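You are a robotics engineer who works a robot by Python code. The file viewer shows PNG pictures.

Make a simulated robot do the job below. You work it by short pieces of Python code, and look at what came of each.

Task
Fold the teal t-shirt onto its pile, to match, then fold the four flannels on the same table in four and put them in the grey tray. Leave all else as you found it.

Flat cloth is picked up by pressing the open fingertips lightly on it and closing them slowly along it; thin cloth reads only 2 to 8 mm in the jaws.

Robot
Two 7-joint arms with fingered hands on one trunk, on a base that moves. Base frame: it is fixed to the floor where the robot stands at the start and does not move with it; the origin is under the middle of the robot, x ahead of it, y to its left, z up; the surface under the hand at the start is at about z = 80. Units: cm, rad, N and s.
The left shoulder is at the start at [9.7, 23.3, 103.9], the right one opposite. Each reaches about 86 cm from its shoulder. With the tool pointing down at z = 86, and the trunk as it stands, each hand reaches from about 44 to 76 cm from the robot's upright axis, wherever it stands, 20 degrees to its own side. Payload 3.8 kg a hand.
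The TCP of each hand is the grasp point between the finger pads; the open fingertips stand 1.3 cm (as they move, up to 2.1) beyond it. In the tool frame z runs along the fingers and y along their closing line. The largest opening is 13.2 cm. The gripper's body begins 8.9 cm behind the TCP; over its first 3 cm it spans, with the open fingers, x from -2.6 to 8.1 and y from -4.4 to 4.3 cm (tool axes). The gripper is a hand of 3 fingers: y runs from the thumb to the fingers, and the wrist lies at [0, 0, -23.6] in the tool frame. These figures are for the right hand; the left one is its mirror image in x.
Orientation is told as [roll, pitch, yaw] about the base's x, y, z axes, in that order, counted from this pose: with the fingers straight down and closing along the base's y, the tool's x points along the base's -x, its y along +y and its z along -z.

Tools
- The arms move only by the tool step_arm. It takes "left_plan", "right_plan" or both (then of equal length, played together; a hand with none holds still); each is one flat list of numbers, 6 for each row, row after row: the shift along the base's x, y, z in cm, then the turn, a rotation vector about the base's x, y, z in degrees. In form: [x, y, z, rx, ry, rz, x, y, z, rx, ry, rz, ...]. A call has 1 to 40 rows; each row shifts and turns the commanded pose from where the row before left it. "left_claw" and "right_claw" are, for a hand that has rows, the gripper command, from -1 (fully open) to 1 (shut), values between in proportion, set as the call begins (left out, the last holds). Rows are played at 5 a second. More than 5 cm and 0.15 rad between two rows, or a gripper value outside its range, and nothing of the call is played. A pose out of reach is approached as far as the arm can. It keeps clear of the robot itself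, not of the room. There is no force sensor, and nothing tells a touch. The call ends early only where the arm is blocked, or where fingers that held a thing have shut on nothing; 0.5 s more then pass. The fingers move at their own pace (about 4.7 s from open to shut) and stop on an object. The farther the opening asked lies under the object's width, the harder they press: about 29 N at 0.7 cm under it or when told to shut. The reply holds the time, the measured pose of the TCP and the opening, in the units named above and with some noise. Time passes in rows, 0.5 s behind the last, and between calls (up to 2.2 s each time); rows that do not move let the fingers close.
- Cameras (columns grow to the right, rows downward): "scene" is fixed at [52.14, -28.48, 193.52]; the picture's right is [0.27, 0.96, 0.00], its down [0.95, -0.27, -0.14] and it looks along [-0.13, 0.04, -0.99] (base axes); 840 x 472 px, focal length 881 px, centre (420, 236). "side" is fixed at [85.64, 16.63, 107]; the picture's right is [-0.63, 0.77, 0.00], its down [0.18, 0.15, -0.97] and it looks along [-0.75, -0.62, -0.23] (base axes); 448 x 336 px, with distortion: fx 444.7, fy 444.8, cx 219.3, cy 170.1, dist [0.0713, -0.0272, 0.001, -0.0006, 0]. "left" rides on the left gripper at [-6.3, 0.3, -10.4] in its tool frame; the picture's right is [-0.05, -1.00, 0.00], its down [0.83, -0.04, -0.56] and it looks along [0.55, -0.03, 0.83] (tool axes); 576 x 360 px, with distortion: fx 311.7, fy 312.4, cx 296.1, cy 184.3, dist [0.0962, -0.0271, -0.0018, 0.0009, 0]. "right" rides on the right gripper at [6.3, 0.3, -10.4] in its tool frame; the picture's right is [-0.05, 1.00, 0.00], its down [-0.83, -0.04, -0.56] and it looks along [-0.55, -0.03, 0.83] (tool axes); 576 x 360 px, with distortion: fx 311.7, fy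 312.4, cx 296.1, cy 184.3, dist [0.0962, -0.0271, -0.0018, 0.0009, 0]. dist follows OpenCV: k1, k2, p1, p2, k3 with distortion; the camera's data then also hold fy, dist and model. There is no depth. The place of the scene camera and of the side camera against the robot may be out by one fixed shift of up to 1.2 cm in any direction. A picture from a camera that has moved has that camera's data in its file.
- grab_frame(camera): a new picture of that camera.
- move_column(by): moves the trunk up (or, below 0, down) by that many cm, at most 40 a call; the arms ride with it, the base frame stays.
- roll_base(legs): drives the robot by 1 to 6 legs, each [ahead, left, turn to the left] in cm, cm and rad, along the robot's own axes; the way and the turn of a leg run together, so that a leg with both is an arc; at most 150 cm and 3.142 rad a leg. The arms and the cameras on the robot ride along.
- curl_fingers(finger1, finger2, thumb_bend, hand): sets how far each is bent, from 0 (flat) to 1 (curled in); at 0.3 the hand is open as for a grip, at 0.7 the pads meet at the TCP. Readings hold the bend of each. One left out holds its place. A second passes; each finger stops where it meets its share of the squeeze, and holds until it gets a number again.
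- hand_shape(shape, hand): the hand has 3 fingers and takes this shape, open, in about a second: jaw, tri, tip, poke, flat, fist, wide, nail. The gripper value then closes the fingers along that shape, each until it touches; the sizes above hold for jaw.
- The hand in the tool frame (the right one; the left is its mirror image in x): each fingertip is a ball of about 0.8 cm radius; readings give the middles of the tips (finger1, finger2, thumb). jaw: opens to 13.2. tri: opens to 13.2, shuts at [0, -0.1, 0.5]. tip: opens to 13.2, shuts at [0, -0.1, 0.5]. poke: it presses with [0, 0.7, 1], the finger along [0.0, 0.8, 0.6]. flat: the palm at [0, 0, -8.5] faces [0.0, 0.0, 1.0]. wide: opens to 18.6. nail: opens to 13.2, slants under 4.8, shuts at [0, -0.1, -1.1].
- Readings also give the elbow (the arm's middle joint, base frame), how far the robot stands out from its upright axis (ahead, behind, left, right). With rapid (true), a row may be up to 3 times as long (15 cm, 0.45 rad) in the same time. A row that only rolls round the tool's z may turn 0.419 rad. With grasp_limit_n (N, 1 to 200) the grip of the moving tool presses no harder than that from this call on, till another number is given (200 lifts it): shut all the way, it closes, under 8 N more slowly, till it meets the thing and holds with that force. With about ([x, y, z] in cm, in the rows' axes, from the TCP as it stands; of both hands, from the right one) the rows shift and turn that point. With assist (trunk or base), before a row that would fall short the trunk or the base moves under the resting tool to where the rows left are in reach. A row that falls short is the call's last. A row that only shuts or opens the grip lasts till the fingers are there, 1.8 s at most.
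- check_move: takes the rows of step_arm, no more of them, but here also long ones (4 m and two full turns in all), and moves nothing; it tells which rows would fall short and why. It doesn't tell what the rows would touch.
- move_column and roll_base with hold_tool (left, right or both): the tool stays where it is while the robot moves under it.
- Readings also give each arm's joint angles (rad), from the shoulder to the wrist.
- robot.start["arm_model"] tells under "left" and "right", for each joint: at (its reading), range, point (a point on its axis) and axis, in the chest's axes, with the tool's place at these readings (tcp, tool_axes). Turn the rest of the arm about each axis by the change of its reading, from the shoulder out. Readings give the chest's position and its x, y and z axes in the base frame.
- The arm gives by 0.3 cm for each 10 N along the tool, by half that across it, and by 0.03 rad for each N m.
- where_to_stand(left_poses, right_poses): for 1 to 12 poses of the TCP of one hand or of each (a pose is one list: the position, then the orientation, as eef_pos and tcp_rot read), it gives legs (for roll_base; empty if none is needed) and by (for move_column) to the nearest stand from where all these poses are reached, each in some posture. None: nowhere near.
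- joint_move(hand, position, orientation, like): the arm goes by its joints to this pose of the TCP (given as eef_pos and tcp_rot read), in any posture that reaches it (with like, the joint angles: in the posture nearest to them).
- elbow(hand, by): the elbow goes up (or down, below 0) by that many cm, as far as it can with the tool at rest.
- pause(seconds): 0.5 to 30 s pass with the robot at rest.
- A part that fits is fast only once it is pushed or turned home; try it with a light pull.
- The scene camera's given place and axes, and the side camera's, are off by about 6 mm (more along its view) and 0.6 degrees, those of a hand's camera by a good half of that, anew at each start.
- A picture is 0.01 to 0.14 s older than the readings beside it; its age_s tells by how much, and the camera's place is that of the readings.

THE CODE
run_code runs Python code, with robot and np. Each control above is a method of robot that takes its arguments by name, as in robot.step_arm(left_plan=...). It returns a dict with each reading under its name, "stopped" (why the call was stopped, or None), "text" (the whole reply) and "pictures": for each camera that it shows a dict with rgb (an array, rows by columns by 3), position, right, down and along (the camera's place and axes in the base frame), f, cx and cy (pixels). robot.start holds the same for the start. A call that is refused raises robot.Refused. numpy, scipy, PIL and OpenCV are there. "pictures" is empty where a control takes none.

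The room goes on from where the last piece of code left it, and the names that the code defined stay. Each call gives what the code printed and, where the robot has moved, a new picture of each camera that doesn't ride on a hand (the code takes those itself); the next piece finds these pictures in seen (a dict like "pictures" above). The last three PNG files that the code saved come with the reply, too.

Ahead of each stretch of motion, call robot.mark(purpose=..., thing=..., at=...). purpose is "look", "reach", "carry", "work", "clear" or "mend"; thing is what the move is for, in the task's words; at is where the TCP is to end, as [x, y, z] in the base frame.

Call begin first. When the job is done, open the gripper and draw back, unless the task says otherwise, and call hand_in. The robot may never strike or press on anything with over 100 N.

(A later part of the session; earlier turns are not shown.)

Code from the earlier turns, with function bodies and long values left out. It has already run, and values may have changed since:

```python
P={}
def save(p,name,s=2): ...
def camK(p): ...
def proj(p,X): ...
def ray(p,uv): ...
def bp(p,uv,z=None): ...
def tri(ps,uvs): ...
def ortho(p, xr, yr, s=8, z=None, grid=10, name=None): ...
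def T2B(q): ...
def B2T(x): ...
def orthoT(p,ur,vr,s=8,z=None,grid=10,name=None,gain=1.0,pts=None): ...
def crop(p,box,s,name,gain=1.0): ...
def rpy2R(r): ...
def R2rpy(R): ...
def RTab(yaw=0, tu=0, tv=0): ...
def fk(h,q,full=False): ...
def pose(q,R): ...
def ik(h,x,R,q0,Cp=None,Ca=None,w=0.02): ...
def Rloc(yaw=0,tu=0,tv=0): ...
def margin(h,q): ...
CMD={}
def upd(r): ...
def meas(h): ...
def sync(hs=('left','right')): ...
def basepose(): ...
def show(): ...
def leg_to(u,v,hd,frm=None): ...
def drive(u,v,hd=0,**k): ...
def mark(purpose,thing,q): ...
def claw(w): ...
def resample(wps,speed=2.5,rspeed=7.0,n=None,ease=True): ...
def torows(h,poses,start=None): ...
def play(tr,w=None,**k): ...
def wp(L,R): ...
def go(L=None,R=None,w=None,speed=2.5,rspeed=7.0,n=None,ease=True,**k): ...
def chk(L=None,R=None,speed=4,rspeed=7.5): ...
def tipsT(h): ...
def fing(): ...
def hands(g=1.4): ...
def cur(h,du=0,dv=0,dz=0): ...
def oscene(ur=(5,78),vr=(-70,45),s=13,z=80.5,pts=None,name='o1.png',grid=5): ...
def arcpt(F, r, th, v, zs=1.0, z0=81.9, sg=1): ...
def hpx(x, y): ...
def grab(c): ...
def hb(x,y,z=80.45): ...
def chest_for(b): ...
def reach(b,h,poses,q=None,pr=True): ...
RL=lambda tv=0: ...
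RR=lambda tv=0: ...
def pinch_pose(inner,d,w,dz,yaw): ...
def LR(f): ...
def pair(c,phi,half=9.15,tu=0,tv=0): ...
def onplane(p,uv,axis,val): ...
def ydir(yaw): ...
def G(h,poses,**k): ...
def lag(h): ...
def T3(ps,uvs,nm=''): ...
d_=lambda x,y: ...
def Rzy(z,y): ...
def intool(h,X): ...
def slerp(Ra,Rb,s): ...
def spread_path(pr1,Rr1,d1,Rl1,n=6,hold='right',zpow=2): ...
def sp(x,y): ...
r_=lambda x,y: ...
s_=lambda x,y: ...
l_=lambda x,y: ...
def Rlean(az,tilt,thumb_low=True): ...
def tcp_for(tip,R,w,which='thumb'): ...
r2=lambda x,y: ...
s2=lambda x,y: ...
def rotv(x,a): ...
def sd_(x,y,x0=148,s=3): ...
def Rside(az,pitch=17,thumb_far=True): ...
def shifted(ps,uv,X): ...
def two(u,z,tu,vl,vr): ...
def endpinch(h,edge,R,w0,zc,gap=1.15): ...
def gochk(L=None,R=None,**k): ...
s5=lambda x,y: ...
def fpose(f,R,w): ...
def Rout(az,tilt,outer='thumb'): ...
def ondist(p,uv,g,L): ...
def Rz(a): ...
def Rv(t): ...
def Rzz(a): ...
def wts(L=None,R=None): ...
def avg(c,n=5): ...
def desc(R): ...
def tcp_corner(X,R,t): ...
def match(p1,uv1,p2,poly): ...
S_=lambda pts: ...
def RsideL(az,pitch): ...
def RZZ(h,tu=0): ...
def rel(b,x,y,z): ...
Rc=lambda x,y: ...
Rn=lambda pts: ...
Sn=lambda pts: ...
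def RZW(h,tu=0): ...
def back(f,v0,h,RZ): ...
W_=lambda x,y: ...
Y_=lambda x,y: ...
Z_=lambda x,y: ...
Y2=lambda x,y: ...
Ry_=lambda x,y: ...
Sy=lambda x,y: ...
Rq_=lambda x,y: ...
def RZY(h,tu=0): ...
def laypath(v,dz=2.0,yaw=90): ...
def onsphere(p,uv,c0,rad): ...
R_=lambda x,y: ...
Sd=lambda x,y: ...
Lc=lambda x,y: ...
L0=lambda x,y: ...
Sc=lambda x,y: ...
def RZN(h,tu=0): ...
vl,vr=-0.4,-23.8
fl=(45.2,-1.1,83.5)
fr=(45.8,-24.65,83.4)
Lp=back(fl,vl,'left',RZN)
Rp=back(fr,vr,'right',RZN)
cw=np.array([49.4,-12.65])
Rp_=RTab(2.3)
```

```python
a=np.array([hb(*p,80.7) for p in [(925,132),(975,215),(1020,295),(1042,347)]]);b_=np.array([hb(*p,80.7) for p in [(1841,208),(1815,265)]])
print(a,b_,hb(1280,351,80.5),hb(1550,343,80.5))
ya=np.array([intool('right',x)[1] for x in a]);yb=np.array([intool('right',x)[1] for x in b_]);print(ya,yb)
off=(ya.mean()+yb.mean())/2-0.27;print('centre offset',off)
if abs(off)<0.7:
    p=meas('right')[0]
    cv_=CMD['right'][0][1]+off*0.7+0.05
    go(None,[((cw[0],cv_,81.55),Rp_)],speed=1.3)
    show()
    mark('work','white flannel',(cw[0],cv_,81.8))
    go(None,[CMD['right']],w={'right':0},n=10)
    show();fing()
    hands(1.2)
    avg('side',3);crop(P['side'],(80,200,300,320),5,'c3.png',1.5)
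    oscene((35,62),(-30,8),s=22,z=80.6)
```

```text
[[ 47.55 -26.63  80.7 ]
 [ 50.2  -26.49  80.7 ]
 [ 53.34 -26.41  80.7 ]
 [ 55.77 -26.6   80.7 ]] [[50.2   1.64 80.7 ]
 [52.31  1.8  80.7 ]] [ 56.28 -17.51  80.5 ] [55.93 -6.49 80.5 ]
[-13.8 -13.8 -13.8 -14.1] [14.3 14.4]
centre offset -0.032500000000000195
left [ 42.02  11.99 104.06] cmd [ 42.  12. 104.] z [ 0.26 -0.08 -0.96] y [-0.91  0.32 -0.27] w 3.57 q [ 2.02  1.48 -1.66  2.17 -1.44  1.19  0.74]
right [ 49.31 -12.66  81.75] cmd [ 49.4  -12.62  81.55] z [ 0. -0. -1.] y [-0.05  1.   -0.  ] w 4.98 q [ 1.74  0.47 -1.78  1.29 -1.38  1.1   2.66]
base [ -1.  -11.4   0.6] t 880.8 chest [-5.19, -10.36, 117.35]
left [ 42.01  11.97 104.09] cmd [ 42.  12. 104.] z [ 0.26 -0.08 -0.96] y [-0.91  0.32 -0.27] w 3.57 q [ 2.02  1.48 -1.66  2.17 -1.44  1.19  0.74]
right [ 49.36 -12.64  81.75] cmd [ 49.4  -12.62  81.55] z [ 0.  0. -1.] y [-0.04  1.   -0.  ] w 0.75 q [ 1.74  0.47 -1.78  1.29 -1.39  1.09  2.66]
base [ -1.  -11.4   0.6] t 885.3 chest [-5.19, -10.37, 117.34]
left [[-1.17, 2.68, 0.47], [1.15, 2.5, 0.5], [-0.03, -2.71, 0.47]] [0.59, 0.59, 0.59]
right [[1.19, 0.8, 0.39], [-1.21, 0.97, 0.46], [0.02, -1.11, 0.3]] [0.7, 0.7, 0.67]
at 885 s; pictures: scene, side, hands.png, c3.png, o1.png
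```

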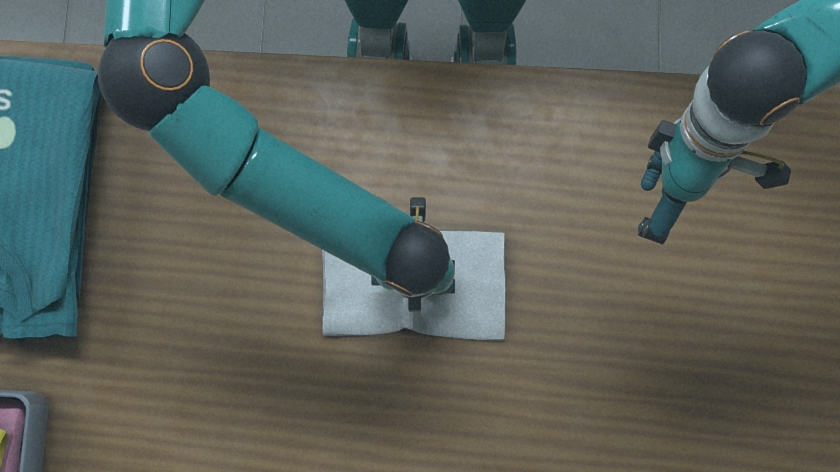

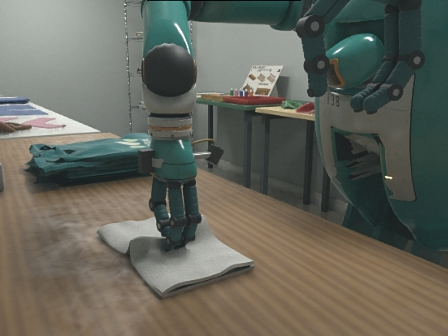

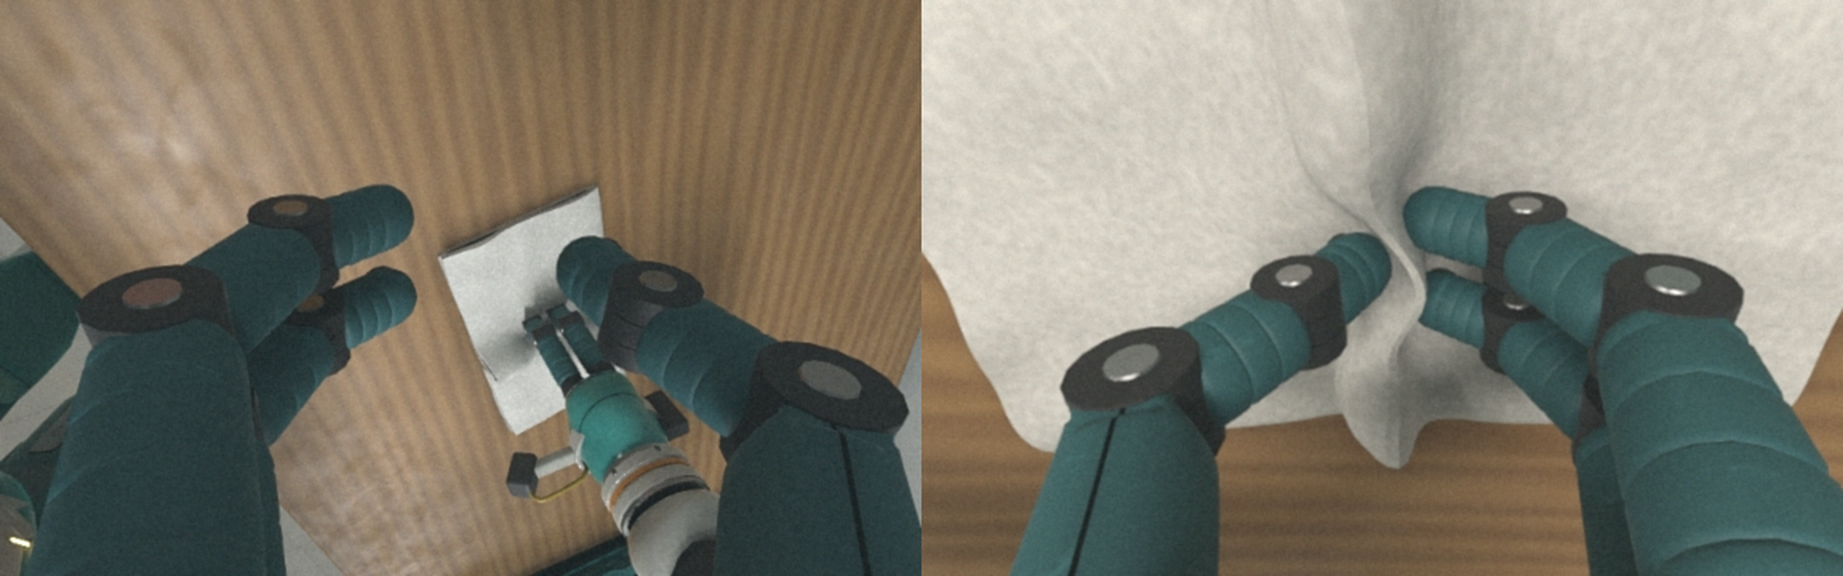

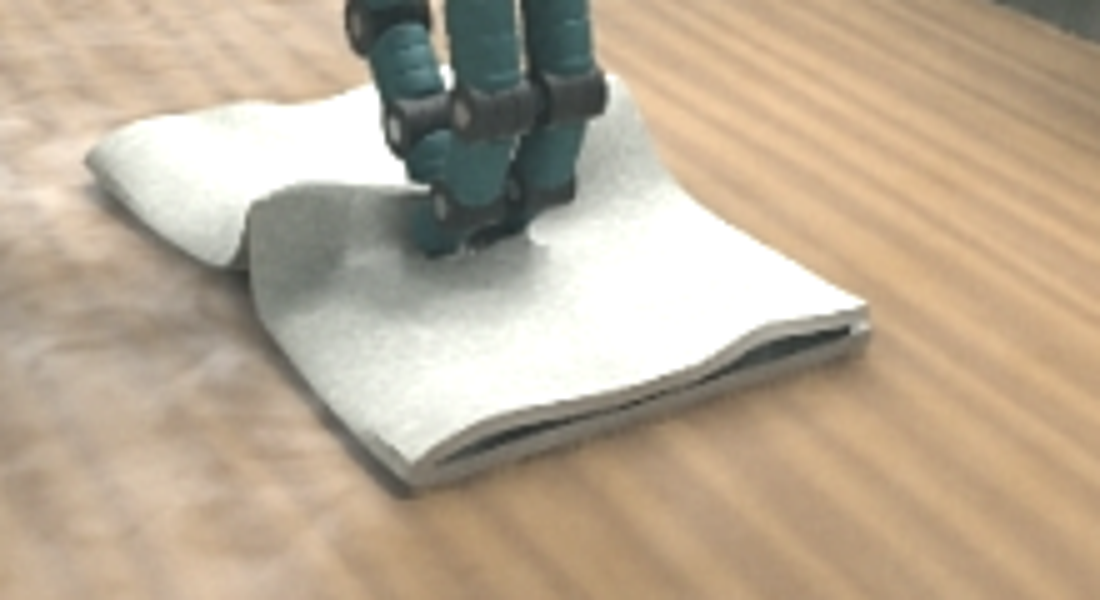

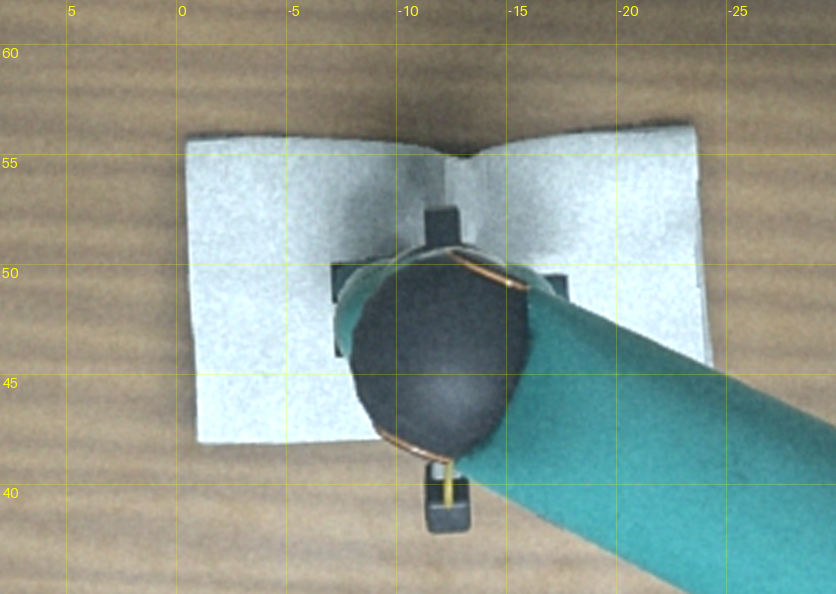

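```python
b=basepose();c=CMD['right'][0]
mark('carry','white flannel',(70.9,-86,88.4))
Rp=[((c[0],c[1],88),Rp_),((c[0],c[1],94.5),Rp_),((c[0]+0.5,c[1]-1,100),RTab(6,2))]
L0_,RL0_=CMD['left'];L1_=rel(b,55.5,18,106.5);RL1_=RTab(88,24,-8)
Lp=[(L0_+(L1_-L0_)*s,slerp(RL0_,RL1_,s)) for s in (.33,.67,1)]
r=gochk(Lp,Rp,speed=1.4,rspeed=5)
show();fing()
hands(1.2)
avg('side',3);crop(P['side'],(90,60,260,250),5,'c3.png',1.5)
```

```text
every row is in reach
left fingertips at the last pose, as now bent (base frame): [[52.1, -9.0, 104.9], [51.4, -11.2, 105.2], [56.3, -11.5, 107.3]]
right fingertips at the last pose, as now bent (base frame): [[41.8, -27.9, 99.5], [44.2, -28.3, 99.6], [42.5, -30.0, 99.7]]
left [ 54.45   7.14 106.58] cmd [ 54.34   7.15 106.5 ] z [ 0.41 -0.12 -0.9 ] y [-0.91 -0.02 -0.41] w 3.57 q [ 2.    1.21 -1.64  1.8  -1.51  1.08  1.02]
right [ 49.79 -13.71 100.04] cmd [ 49.9  -13.62 100.  ] z [ 0.03  0.   -1.  ] y [-0.1   0.99 -0.  ] w 0.72 q [ 2.01  0.65 -1.66  1.42 -1.21  1.33  2.58]
base [ -1.  -11.4   0.6] t 889.1 chest [-5.2, -10.36, 117.41]
left [[-1.17, 2.68, 0.47], [1.15, 2.5, 0.5], [-0.03, -2.71, 0.47]] [0.59, 0.59, 0.59]
right [[1.19, 0.8, 0.39], [-1.23, 0.81, 0.4], [0.02, -1.11, 0.3]] [0.7, 0.7, 0.68]
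at 891 s; pictures: scene, side, hands.png, c3.png
```

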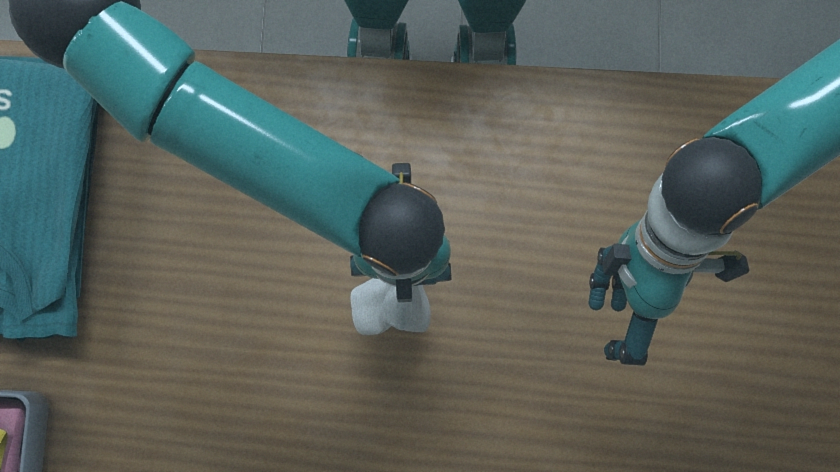

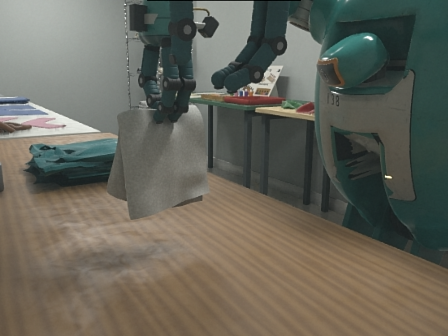

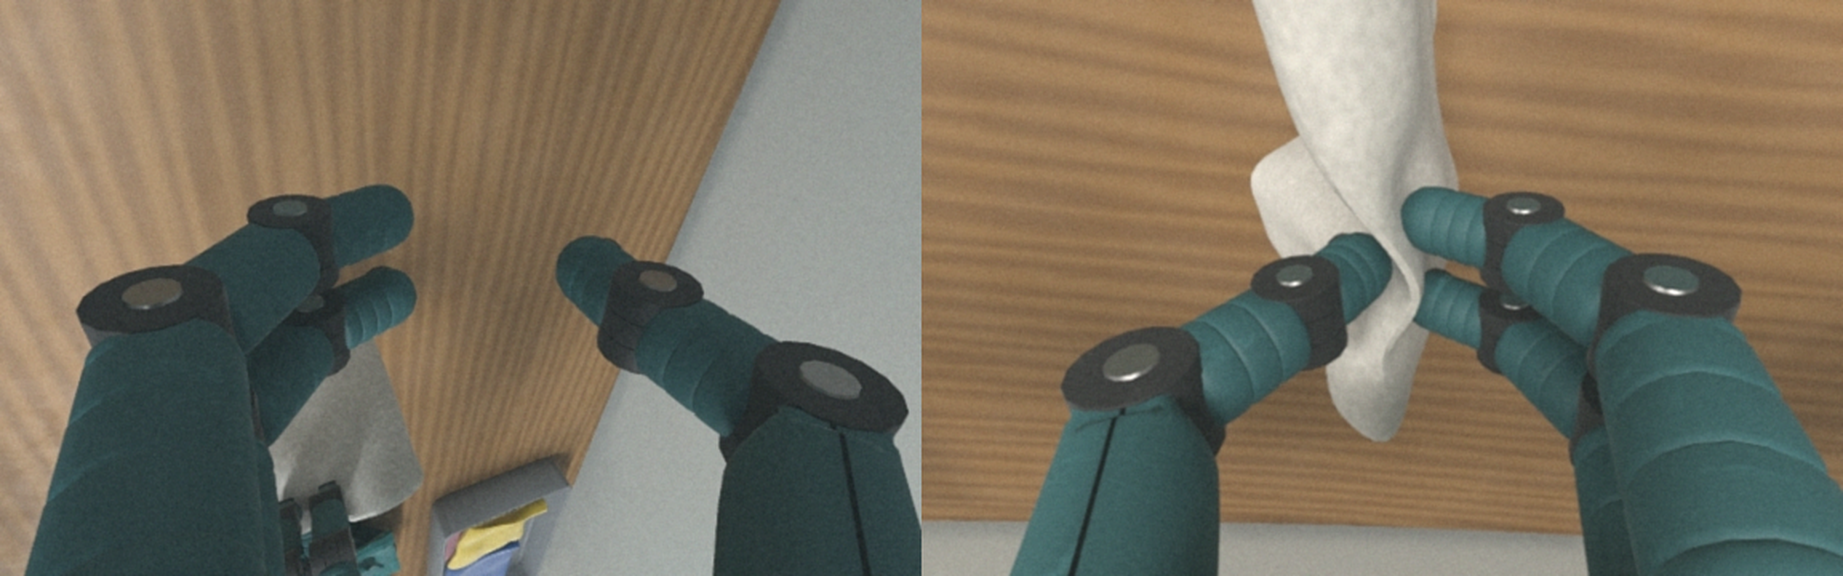

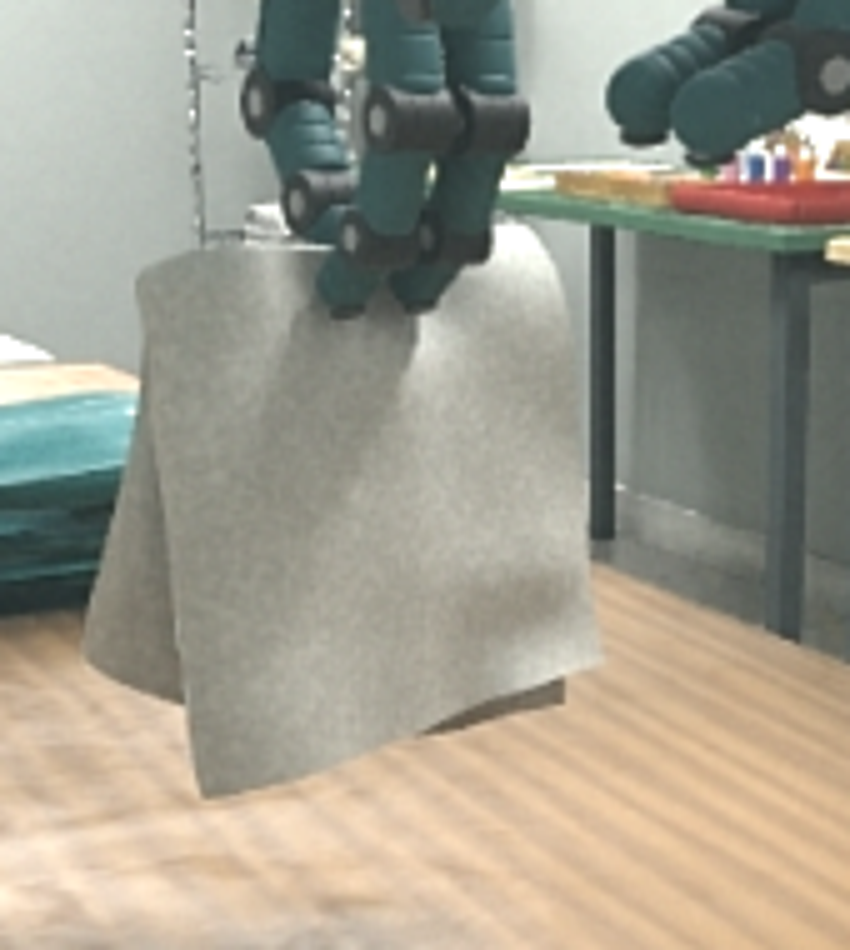

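```python
print([onplane(P['side'],(130.2,219),0,u).tolist() for u in (54,55,56)],onplane(P['side'],(202.5,200.5),0,44))
b=basepose()
r=gochk(None,[(rel(b,53,-10,105),RTab(42,6)),(rel(b,56,-18,107),RTab(82,12))],speed=2.0,rspeed=6.5)
fing()
print(leg_to(2,-66.5,10))
if r: drive(2,-66.5,10)
show();fing()
hands(1.3)
avg('side',3);crop(P['side'],(0,20,120,160),6,'c3.png',1.4)
```

```text
[[54.0, -16.6, 84.9], [55.0, -13.8, 86.0], [56.0, -11.1, 87.0]] [ 44.  -12.6  87.2]
every row is in reach
right fingertips at the last pose, as now bent (base frame): [[41.8, -45.8, 106.4], [42.8, -43.6, 106.5], [43.9, -45.5, 106.9]]
left [[-1.17, 2.68, 0.47], [1.15, 2.5, 0.5], [-0.03, -2.71, 0.47]] [0.59, 0.59, 0.59]
right [[1.19, 0.8, 0.39], [-1.2, 0.69, 0.4], [0.02, -1.11, 0.3]] [0.7, 0.71, 0.68]
[-2.1336511063761128, -55.17695663961125, 0.16409622775156665]
left [ 53.57 -40.17 106.61] cmd [ 53.57 -40.17 106.61] z [ 0.42 -0.05 -0.9 ] y [-0.9  -0.17 -0.41] w 3.57 q [ 2.    1.21 -1.64  1.8  -1.51  1.08  1.02]
right [ 60.21 -75.65 106.97] cmd [ 60.21 -75.65 106.97] z [ 0.21  0.03 -0.98] y [-0.98 -0.02 -0.21] w 0.69 q [ 1.98  1.04 -1.56  1.53 -1.38  1.39  1.04]
base [  2.1 -67.7   9.9] t 899.9 chest [-20.42, -64.53, 117.4]
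left [[-1.17, 2.68, 0.47], [1.15, 2.5, 0.5], [-0.03, -2.71, 0.47]] [0.59, 0.59, 0.59]
right [[1.19, 0.8, 0.39], [-1.2, 0.69, 0.4], [0.01, -1.04, 0.37]] [0.7, 0.71, 0.68]
at 901 s; pictures: scene, side, hands.png, c3.png
```

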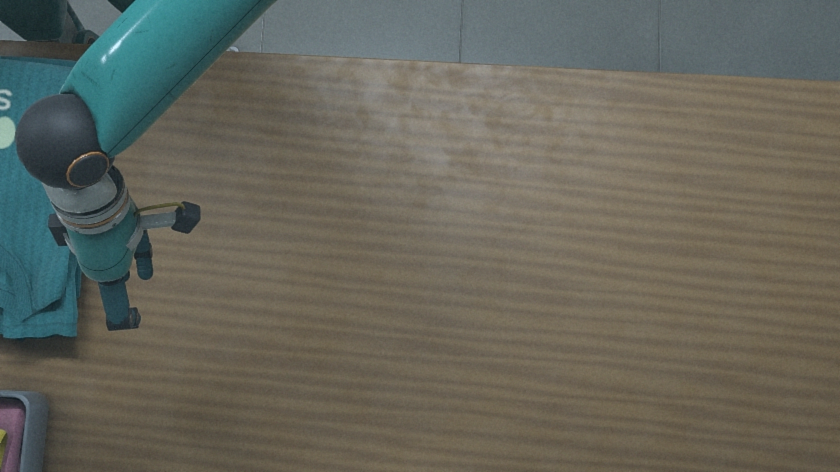

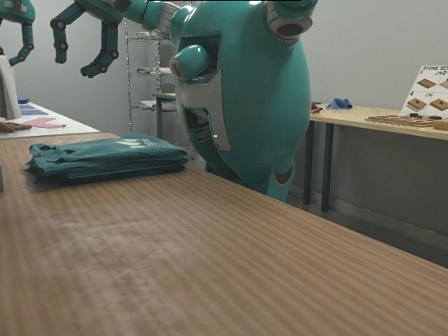

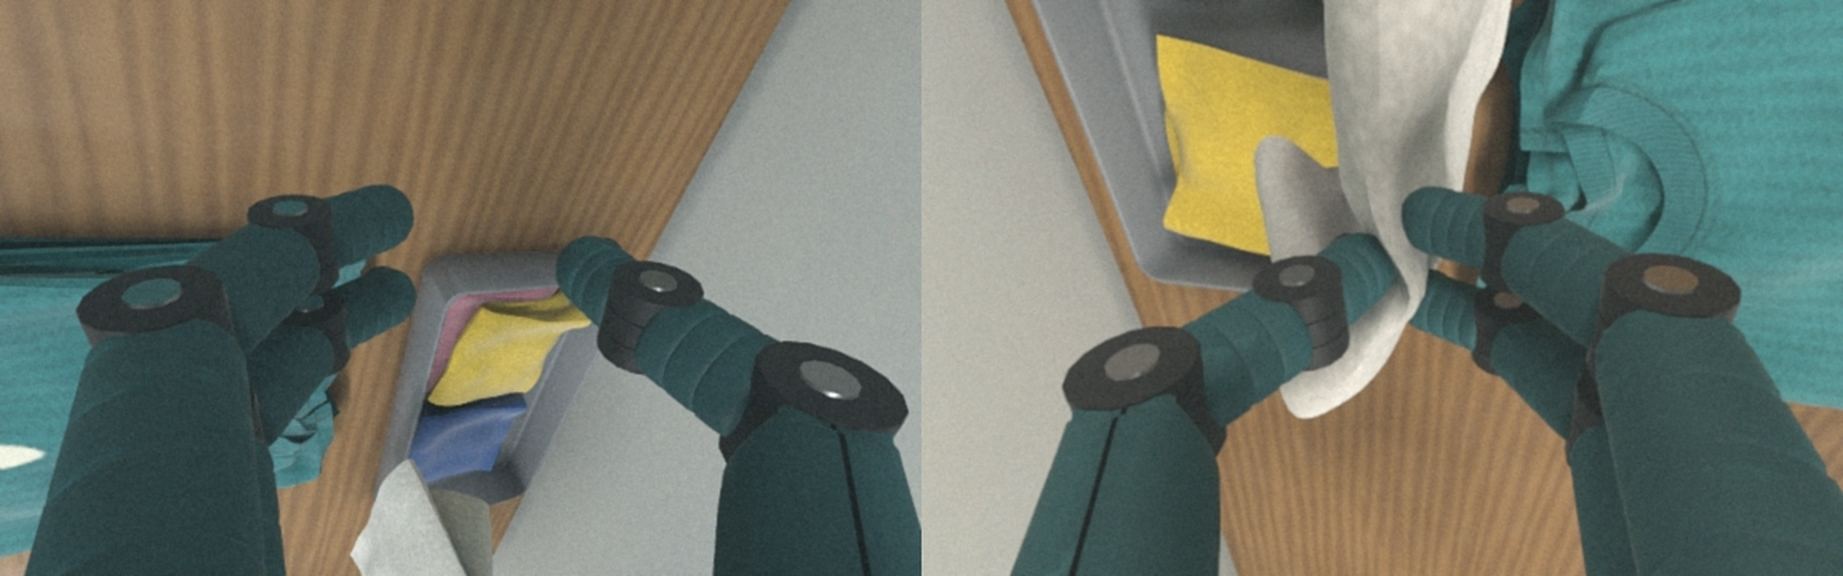

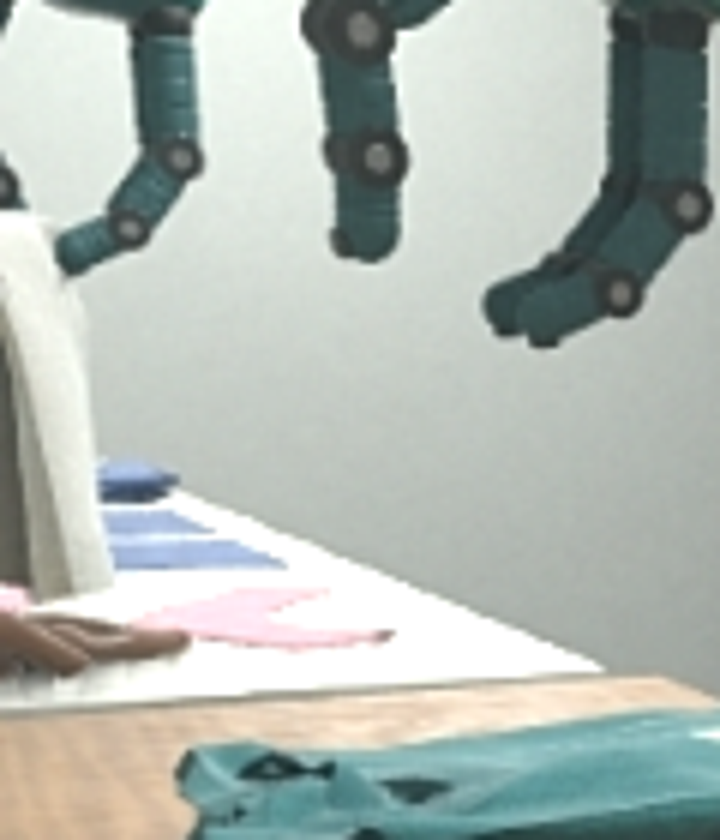

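```python
print('yellow',hb(1157,35,84),hb(1163,227,85.7),'rim',hb(1148,272,86.4),hb(1040,30,86.4))
print('blue',hb(527,402,83.3),hb(491,469,81.5),hb(412,458,82.5))
Rp=[((72,-82,104.5),RTab(91,25)),((80.5,-85.6,100.4),RTab(90,33)),((83.8,-86.2,98.4),RTab(90,37))]
r=gochk(None,Rp,speed=2.0,rspeed=4)
show();fing()
hands(1.3)
avg('left',3);crop(P['left'],(230,220,420,360),7,'c1.png',1.2)
```

```text
yellow [ 80.79 -76.88  84.  ] [ 83.91 -63.75  85.7 ] rim [ 86.18 -59.72  86.4 ] [ 86.96 -77.29  86.4 ]
blue [ 81.59 -79.59  83.3 ] [ 81.98 -96.82  81.5 ] [ 67.62 -87.03  82.5 ]
every row is in reach
right fingertips at the last pose, as now bent (base frame): [[51.0, -109.5, 97.6], [51.8, -107.2, 97.6], [52.7, -108.8, 98.7]]
left [ 53.61 -40.18 106.59] cmd [ 53.57 -40.17 106.61] z [ 0.42 -0.05 -0.9 ] y [-0.9  -0.17 -0.41] w 3.57 q [ 2.    1.21 -1.64  1.8  -1.51  1.08  1.02]
right [ 83.76 -86.21  98.37] cmd [ 83.8 -86.2  98.4] z [ 0.6  -0.01 -0.8 ] y [-0.8  0.  -0.6] w 0.66 q [ 1.68  0.8  -1.56  0.74 -1.66  0.87  0.59]
base [  2.1 -67.7   9.9] t 906.2 chest [-20.38, -64.55, 117.4]
left [[-1.17, 2.68, 0.47], [1.15, 2.5, 0.5], [-0.03, -2.71, 0.47]] [0.59, 0.59, 0.59]
right [[1.16, 0.75, 0.4], [-1.14, 0.61, 0.28], [0.02, -1.09, 0.37]] [0.71, 0.71, 0.68]
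at 907 s; pictures: scene, side, hands.png, c1.png
```

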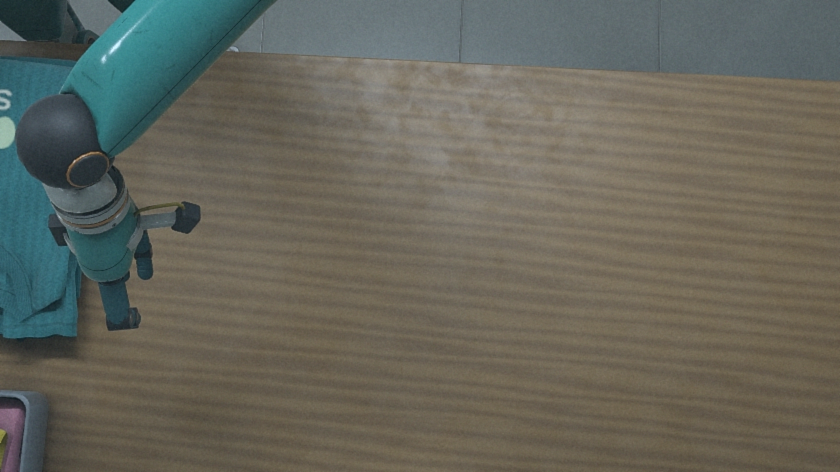

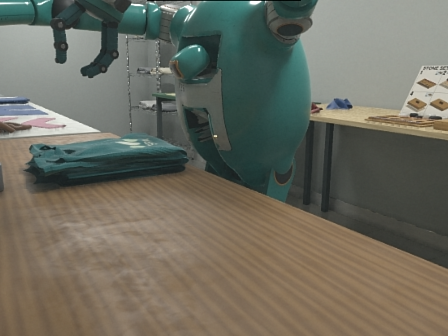

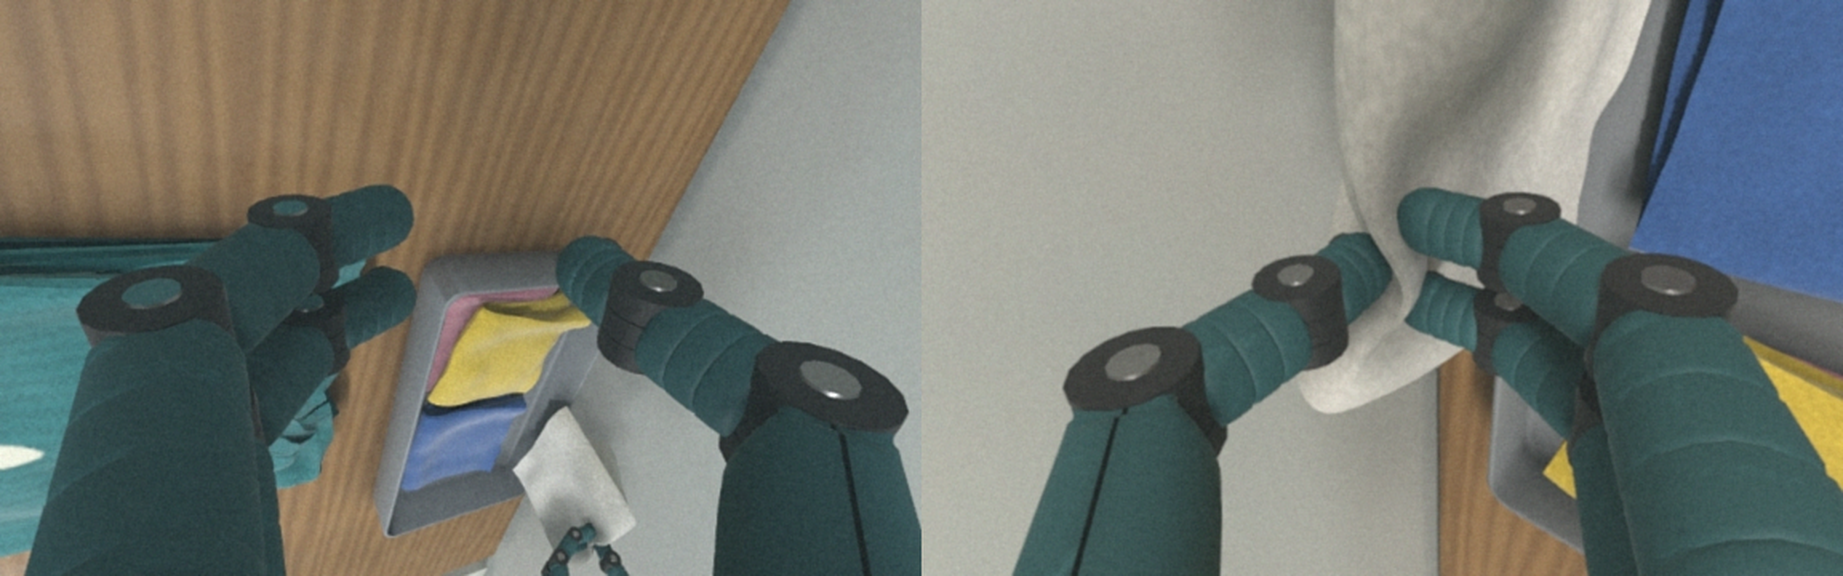

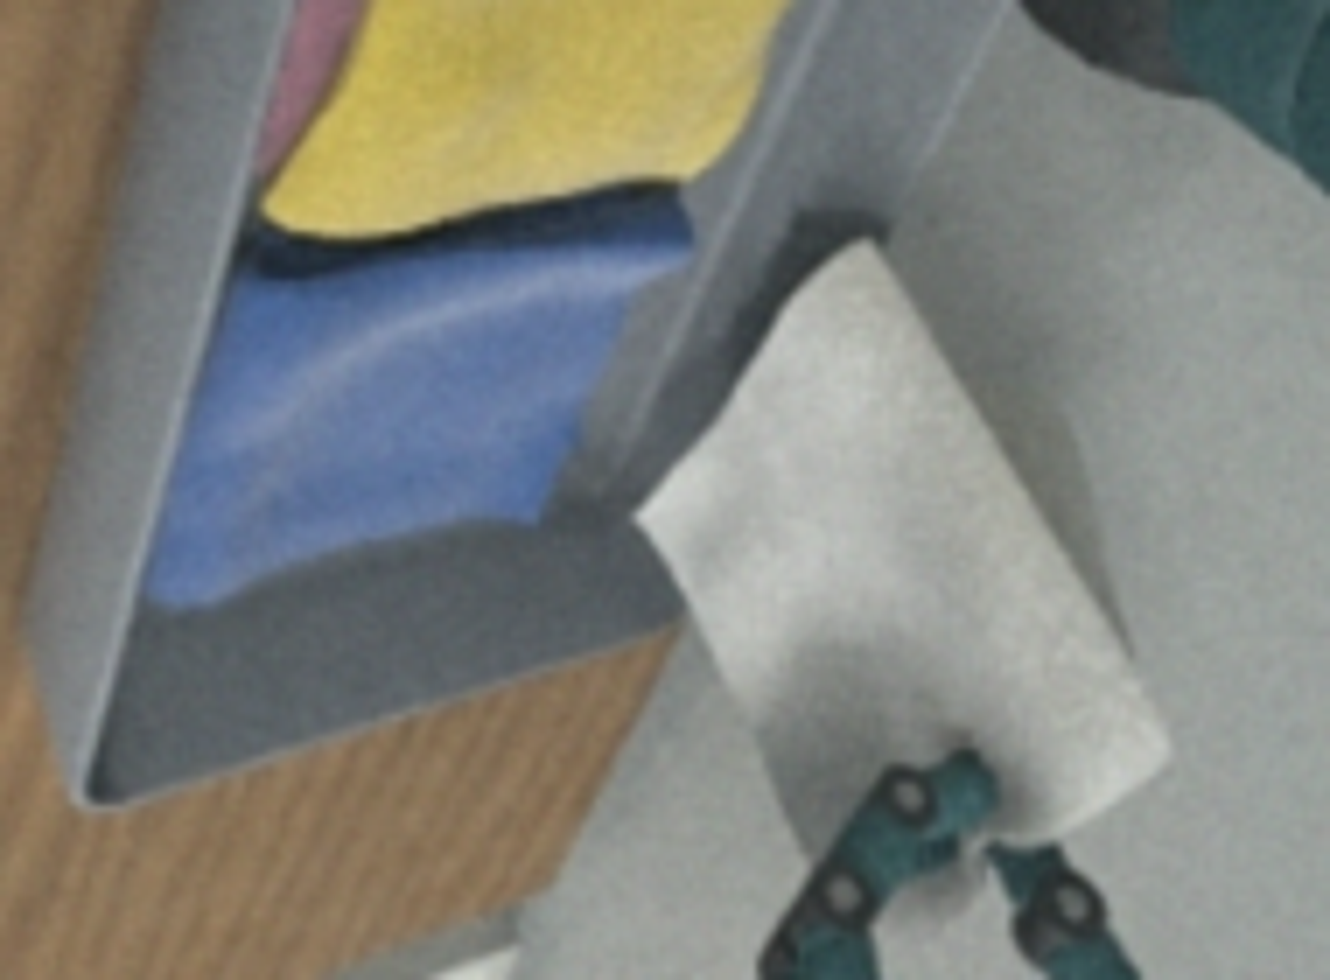

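```python
t=meas('right')[0]
pl2=shifted(P['left'],(230+975/7-.5,220+775/7-.5),tipsT('right')[1])
for nm,uv in [('fold',(353.5,253.5)),('open',(320.5,293.2))]:
    print(nm,onsphere(pl2,uv,t,13.9),[onplane(pl2,uv,2,z).tolist() for z in (85,86,87)])
print('blue far',[onplane(pl2,(230+x/7,220+y/7),2,z).tolist() for x,y,z in [(690,245,83.3),(625,300,82.3),(540,522,82),(540,522,82.6)]])
print('rim',[onplane(pl2,(230+x/7,220+y/7),2,86.4).tolist() for x,y in [(1000,20),(900,200),(690,610),(90,805),(250,130)]])
```

```text
shift [-0.19 -0.16  0.08]
fold ('miss', array([ 84.6, -77.7,  86.4]), np.float64(14.7)) [[86.4, -79.9, 85.0], [85.2, -78.4, 86.0], [83.9, -76.8, 87.0]]
open [[74.2, -78.4, 92.1], [81.7, -91.1, 85.5]] [[82.3, -92.1, 85.0], [81.1, -90.2, 86.0], [80.0, -88.2, 87.0]]
blue far [[81.7, -81.1, 83.3], [81.1, -84.6, 82.3], [81.6, -96.8, 82.0], [81.0, -95.7, 82.6]]
rim [[85.7, -69.5, 86.4], [85.4, -76.5, 86.4], [85.1, -96.7, 86.4], [64.6, -96.8, 86.4], [64.5, -68.6, 86.4]]
at 907 s; pictures: none, as the robot has not moved
```

```python
v_=-86.9
Rp=[((83.3,-86.7,96.2),RTab(90,38)),((81.7,v_,94.0),RTab(90,39)),((77.7,v_,91.4),RTab(90,39)),((73.3,v_,88.9),RTab(90,37)),((70.6,v_,88.25),RTab(90,35))]
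r=gochk(None,Rp,speed=1.3,rspeed=4)
show();fing()
hands(1.3)
avg('left',3);crop(P['left'],(220,220,410,360),7,'c1.png',1.2)
```

```text
every row is in reach
right fingertips at the last pose, as now bent (base frame): [[38.3, -105.9, 87.5], [39.1, -103.7, 87.6], [40.0, -105.3, 88.6]]
left [ 53.6  -40.19 106.57] cmd [ 53.57 -40.17 106.61] z [ 0.42 -0.05 -0.9 ] y [-0.9  -0.17 -0.41] w 3.57 q [ 2.    1.21 -1.64  1.8  -1.51  1.08  1.02]
right [ 70.59 -86.88  88.22] cmd [ 70.6  -86.9   88.25] z [ 0.58 -0.   -0.82] y [-0.82 -0.   -0.58] w 0.66 q [ 1.6   1.11 -1.74  1.54 -2.11  0.81  1.31]
base [  2.1 -67.7   9.9] t 910.5 chest [-20.41, -64.55, 117.42]
left [[-1.17, 2.68, 0.47], [1.15, 2.5, 0.5], [-0.03, -2.71, 0.47]] [0.59, 0.59, 0.59]
right [[1.16, 0.75, 0.4], [-1.14, 0.61, 0.28], [0.02, -1.09, 0.37]] [0.71, 0.71, 0.68]
at 911 s; pictures: scene, side, hands.png, c1.png
```

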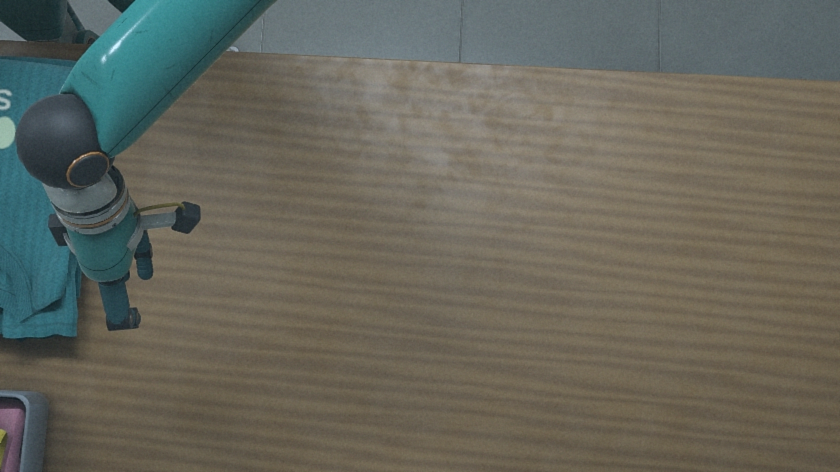

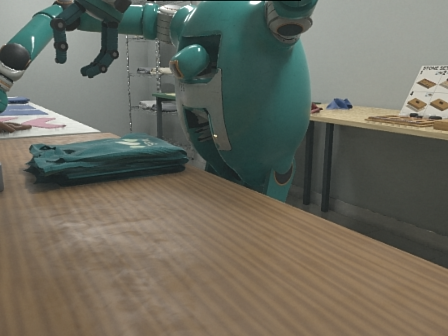

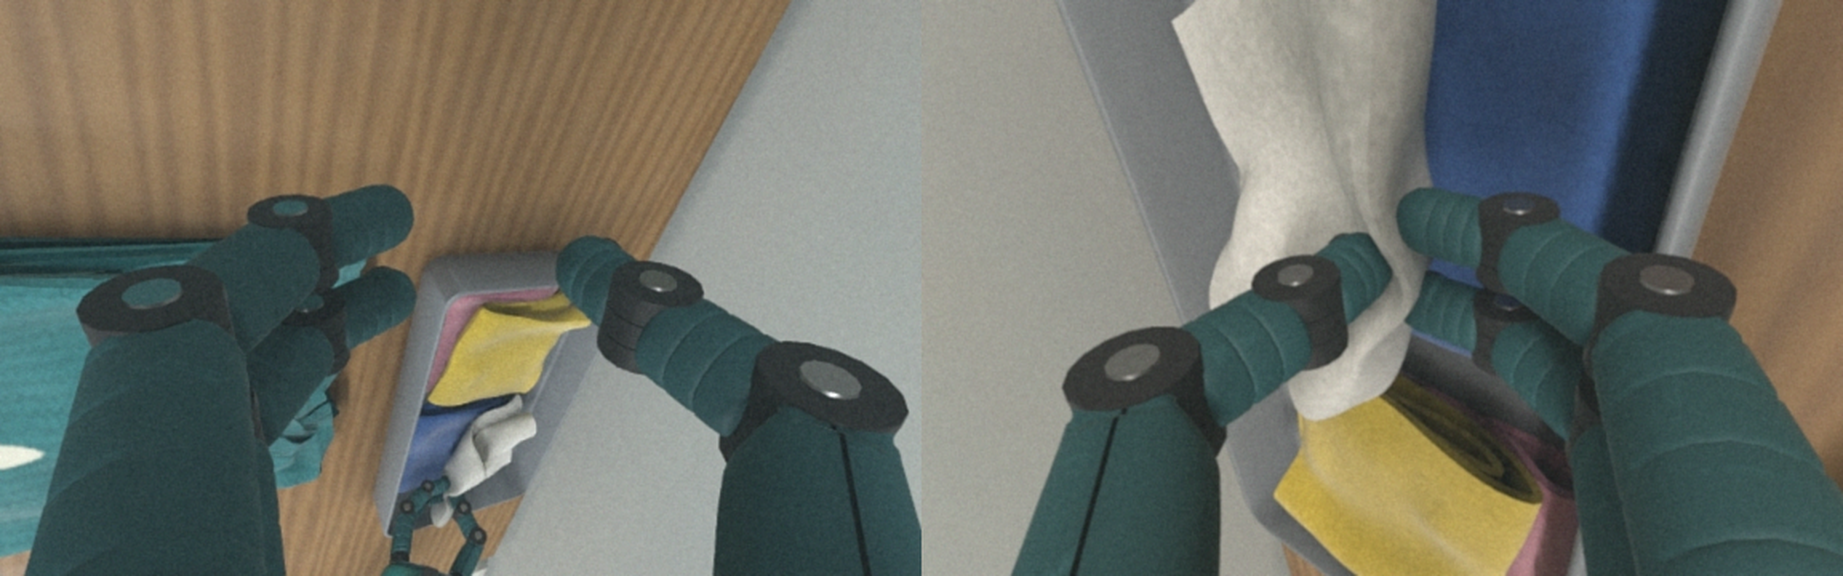

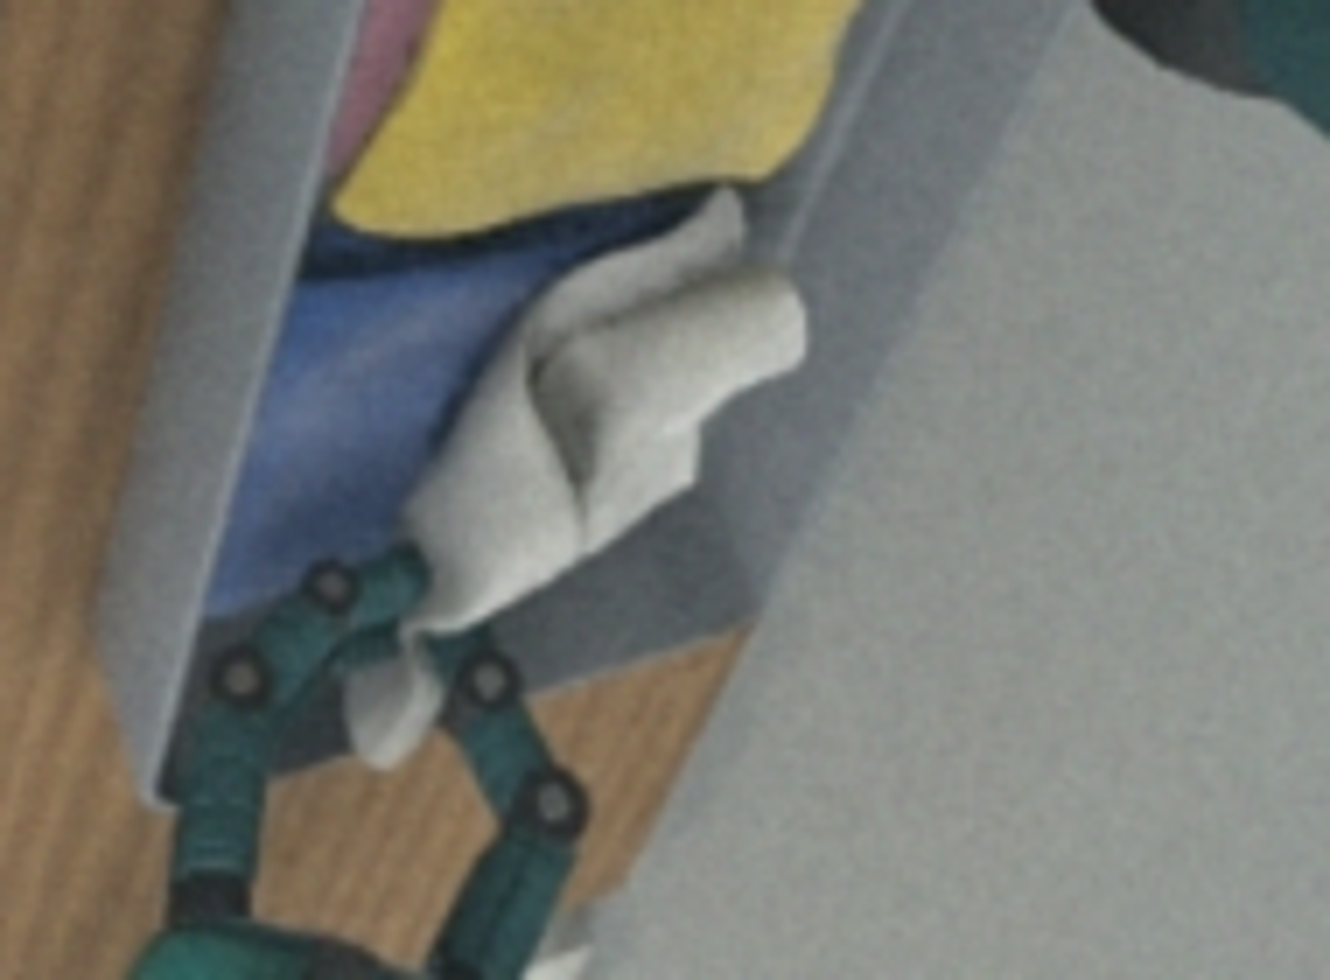

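```python
pl2=shifted(P['left'],(220+400/7-.5,220+572/7-.5),tipsT('right')[1]);pr=P['right']
Lc=lambda x,y:(220+x/7-.5,220+y/7-.5)
T3([pl2,pr],[Lc(585,555),hpx(1308,417)[1]],'ridge fold end')
T3([pl2,pr],[Lc(695,482),hpx(1172,19)[1]],'upper open corner')
print('bend base',[onplane(pl2,Lc(520,335),2,z).tolist() for z in (83.5,84.5)],'lower fold corner',onplane(pl2,Lc(730,190),2,83.6),'upper fold corner',[onplane(pl2,Lc(800,330),2,z).tolist() for z in (85,86)])
print('base line right cam',hb(1436,0,82.5),hb(1428,150,82.5),hb(1410,330,83.2))
print('ridge open end',[onplane(pl2,Lc(380,768),1,v).tolist() for v in (-92,-93.5)])
```

```text
shift [0.62 0.04 0.41]
ridge fold end [ 73.2 -82.   90.2] [0.45 0.45]
upper open corner [ 83.  -91.5  84.3] [0.1 0.1]
bend base [[74.9, -82.6, 83.5], [74.1, -81.0, 84.5]] lower fold corner [ 80.4 -77.8  83.6] upper fold corner [[83.8, -83.3, 85.0], [82.7, -81.7, 86.0]]
base line right cam [ 72.9  -91.99  82.5 ] [ 73.22 -87.83  82.5 ] [ 73.8  -80.51  83.2 ]
ridge open end [[70.2, -92.0, 89.6], [70.7, -93.5, 89.0]]
at 911 s; pictures: none, as the robot has not moved
```

```python
mark('clear','white flannel',(68,-90,104))
go(None,[((70.1,v_,88.3),RTab(90,33))],n=2,ease=False)
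go(None,[((70.6,v_,88.9),RTab(90,33))],w={'right':3.0},n=6)
r=gochk(None,[((66.6,v_,92.0),RTab(90,33)),((66,-88,98),RTab(90,26)),((68,-90,104),RTab(90,18))],speed=1.8,rspeed=4)
show()
hands(1.3)
avg('left',3);crop(P['left'],(220,150,410,360),5.5,'c1.png',1.3)
avg('right',3);crop(P['right'],(160,0,400,320),4,'c2.png',1.3)
```

```text
every row is in reach
right fingertips at the last pose, as now bent (base frame): [[33.2, -107.5, 102.8], [34.0, -105.2, 102.8], [37.8, -107.8, 104.3]]
left [ 53.59 -40.18 106.58] cmd [ 53.57 -40.17 106.61] z [ 0.42 -0.05 -0.9 ] y [-0.9  -0.17 -0.41] w 3.57 q [ 2.    1.21 -1.64  1.8  -1.51  1.08  1.02]
right [ 68.   -89.92 103.97] cmd [ 68. -90. 104.] z [ 0.31  0.   -0.95] y [-0.95  0.   -0.31] w 2.94 q [ 1.87  1.22 -1.64  1.39 -1.46  1.23  0.74]
base [  2.1 -67.7   9.9] t 916.4 chest [-20.43, -64.54, 117.43]
at 916 s; pictures: scene, side, hands.png, c1.png, c2.png
```

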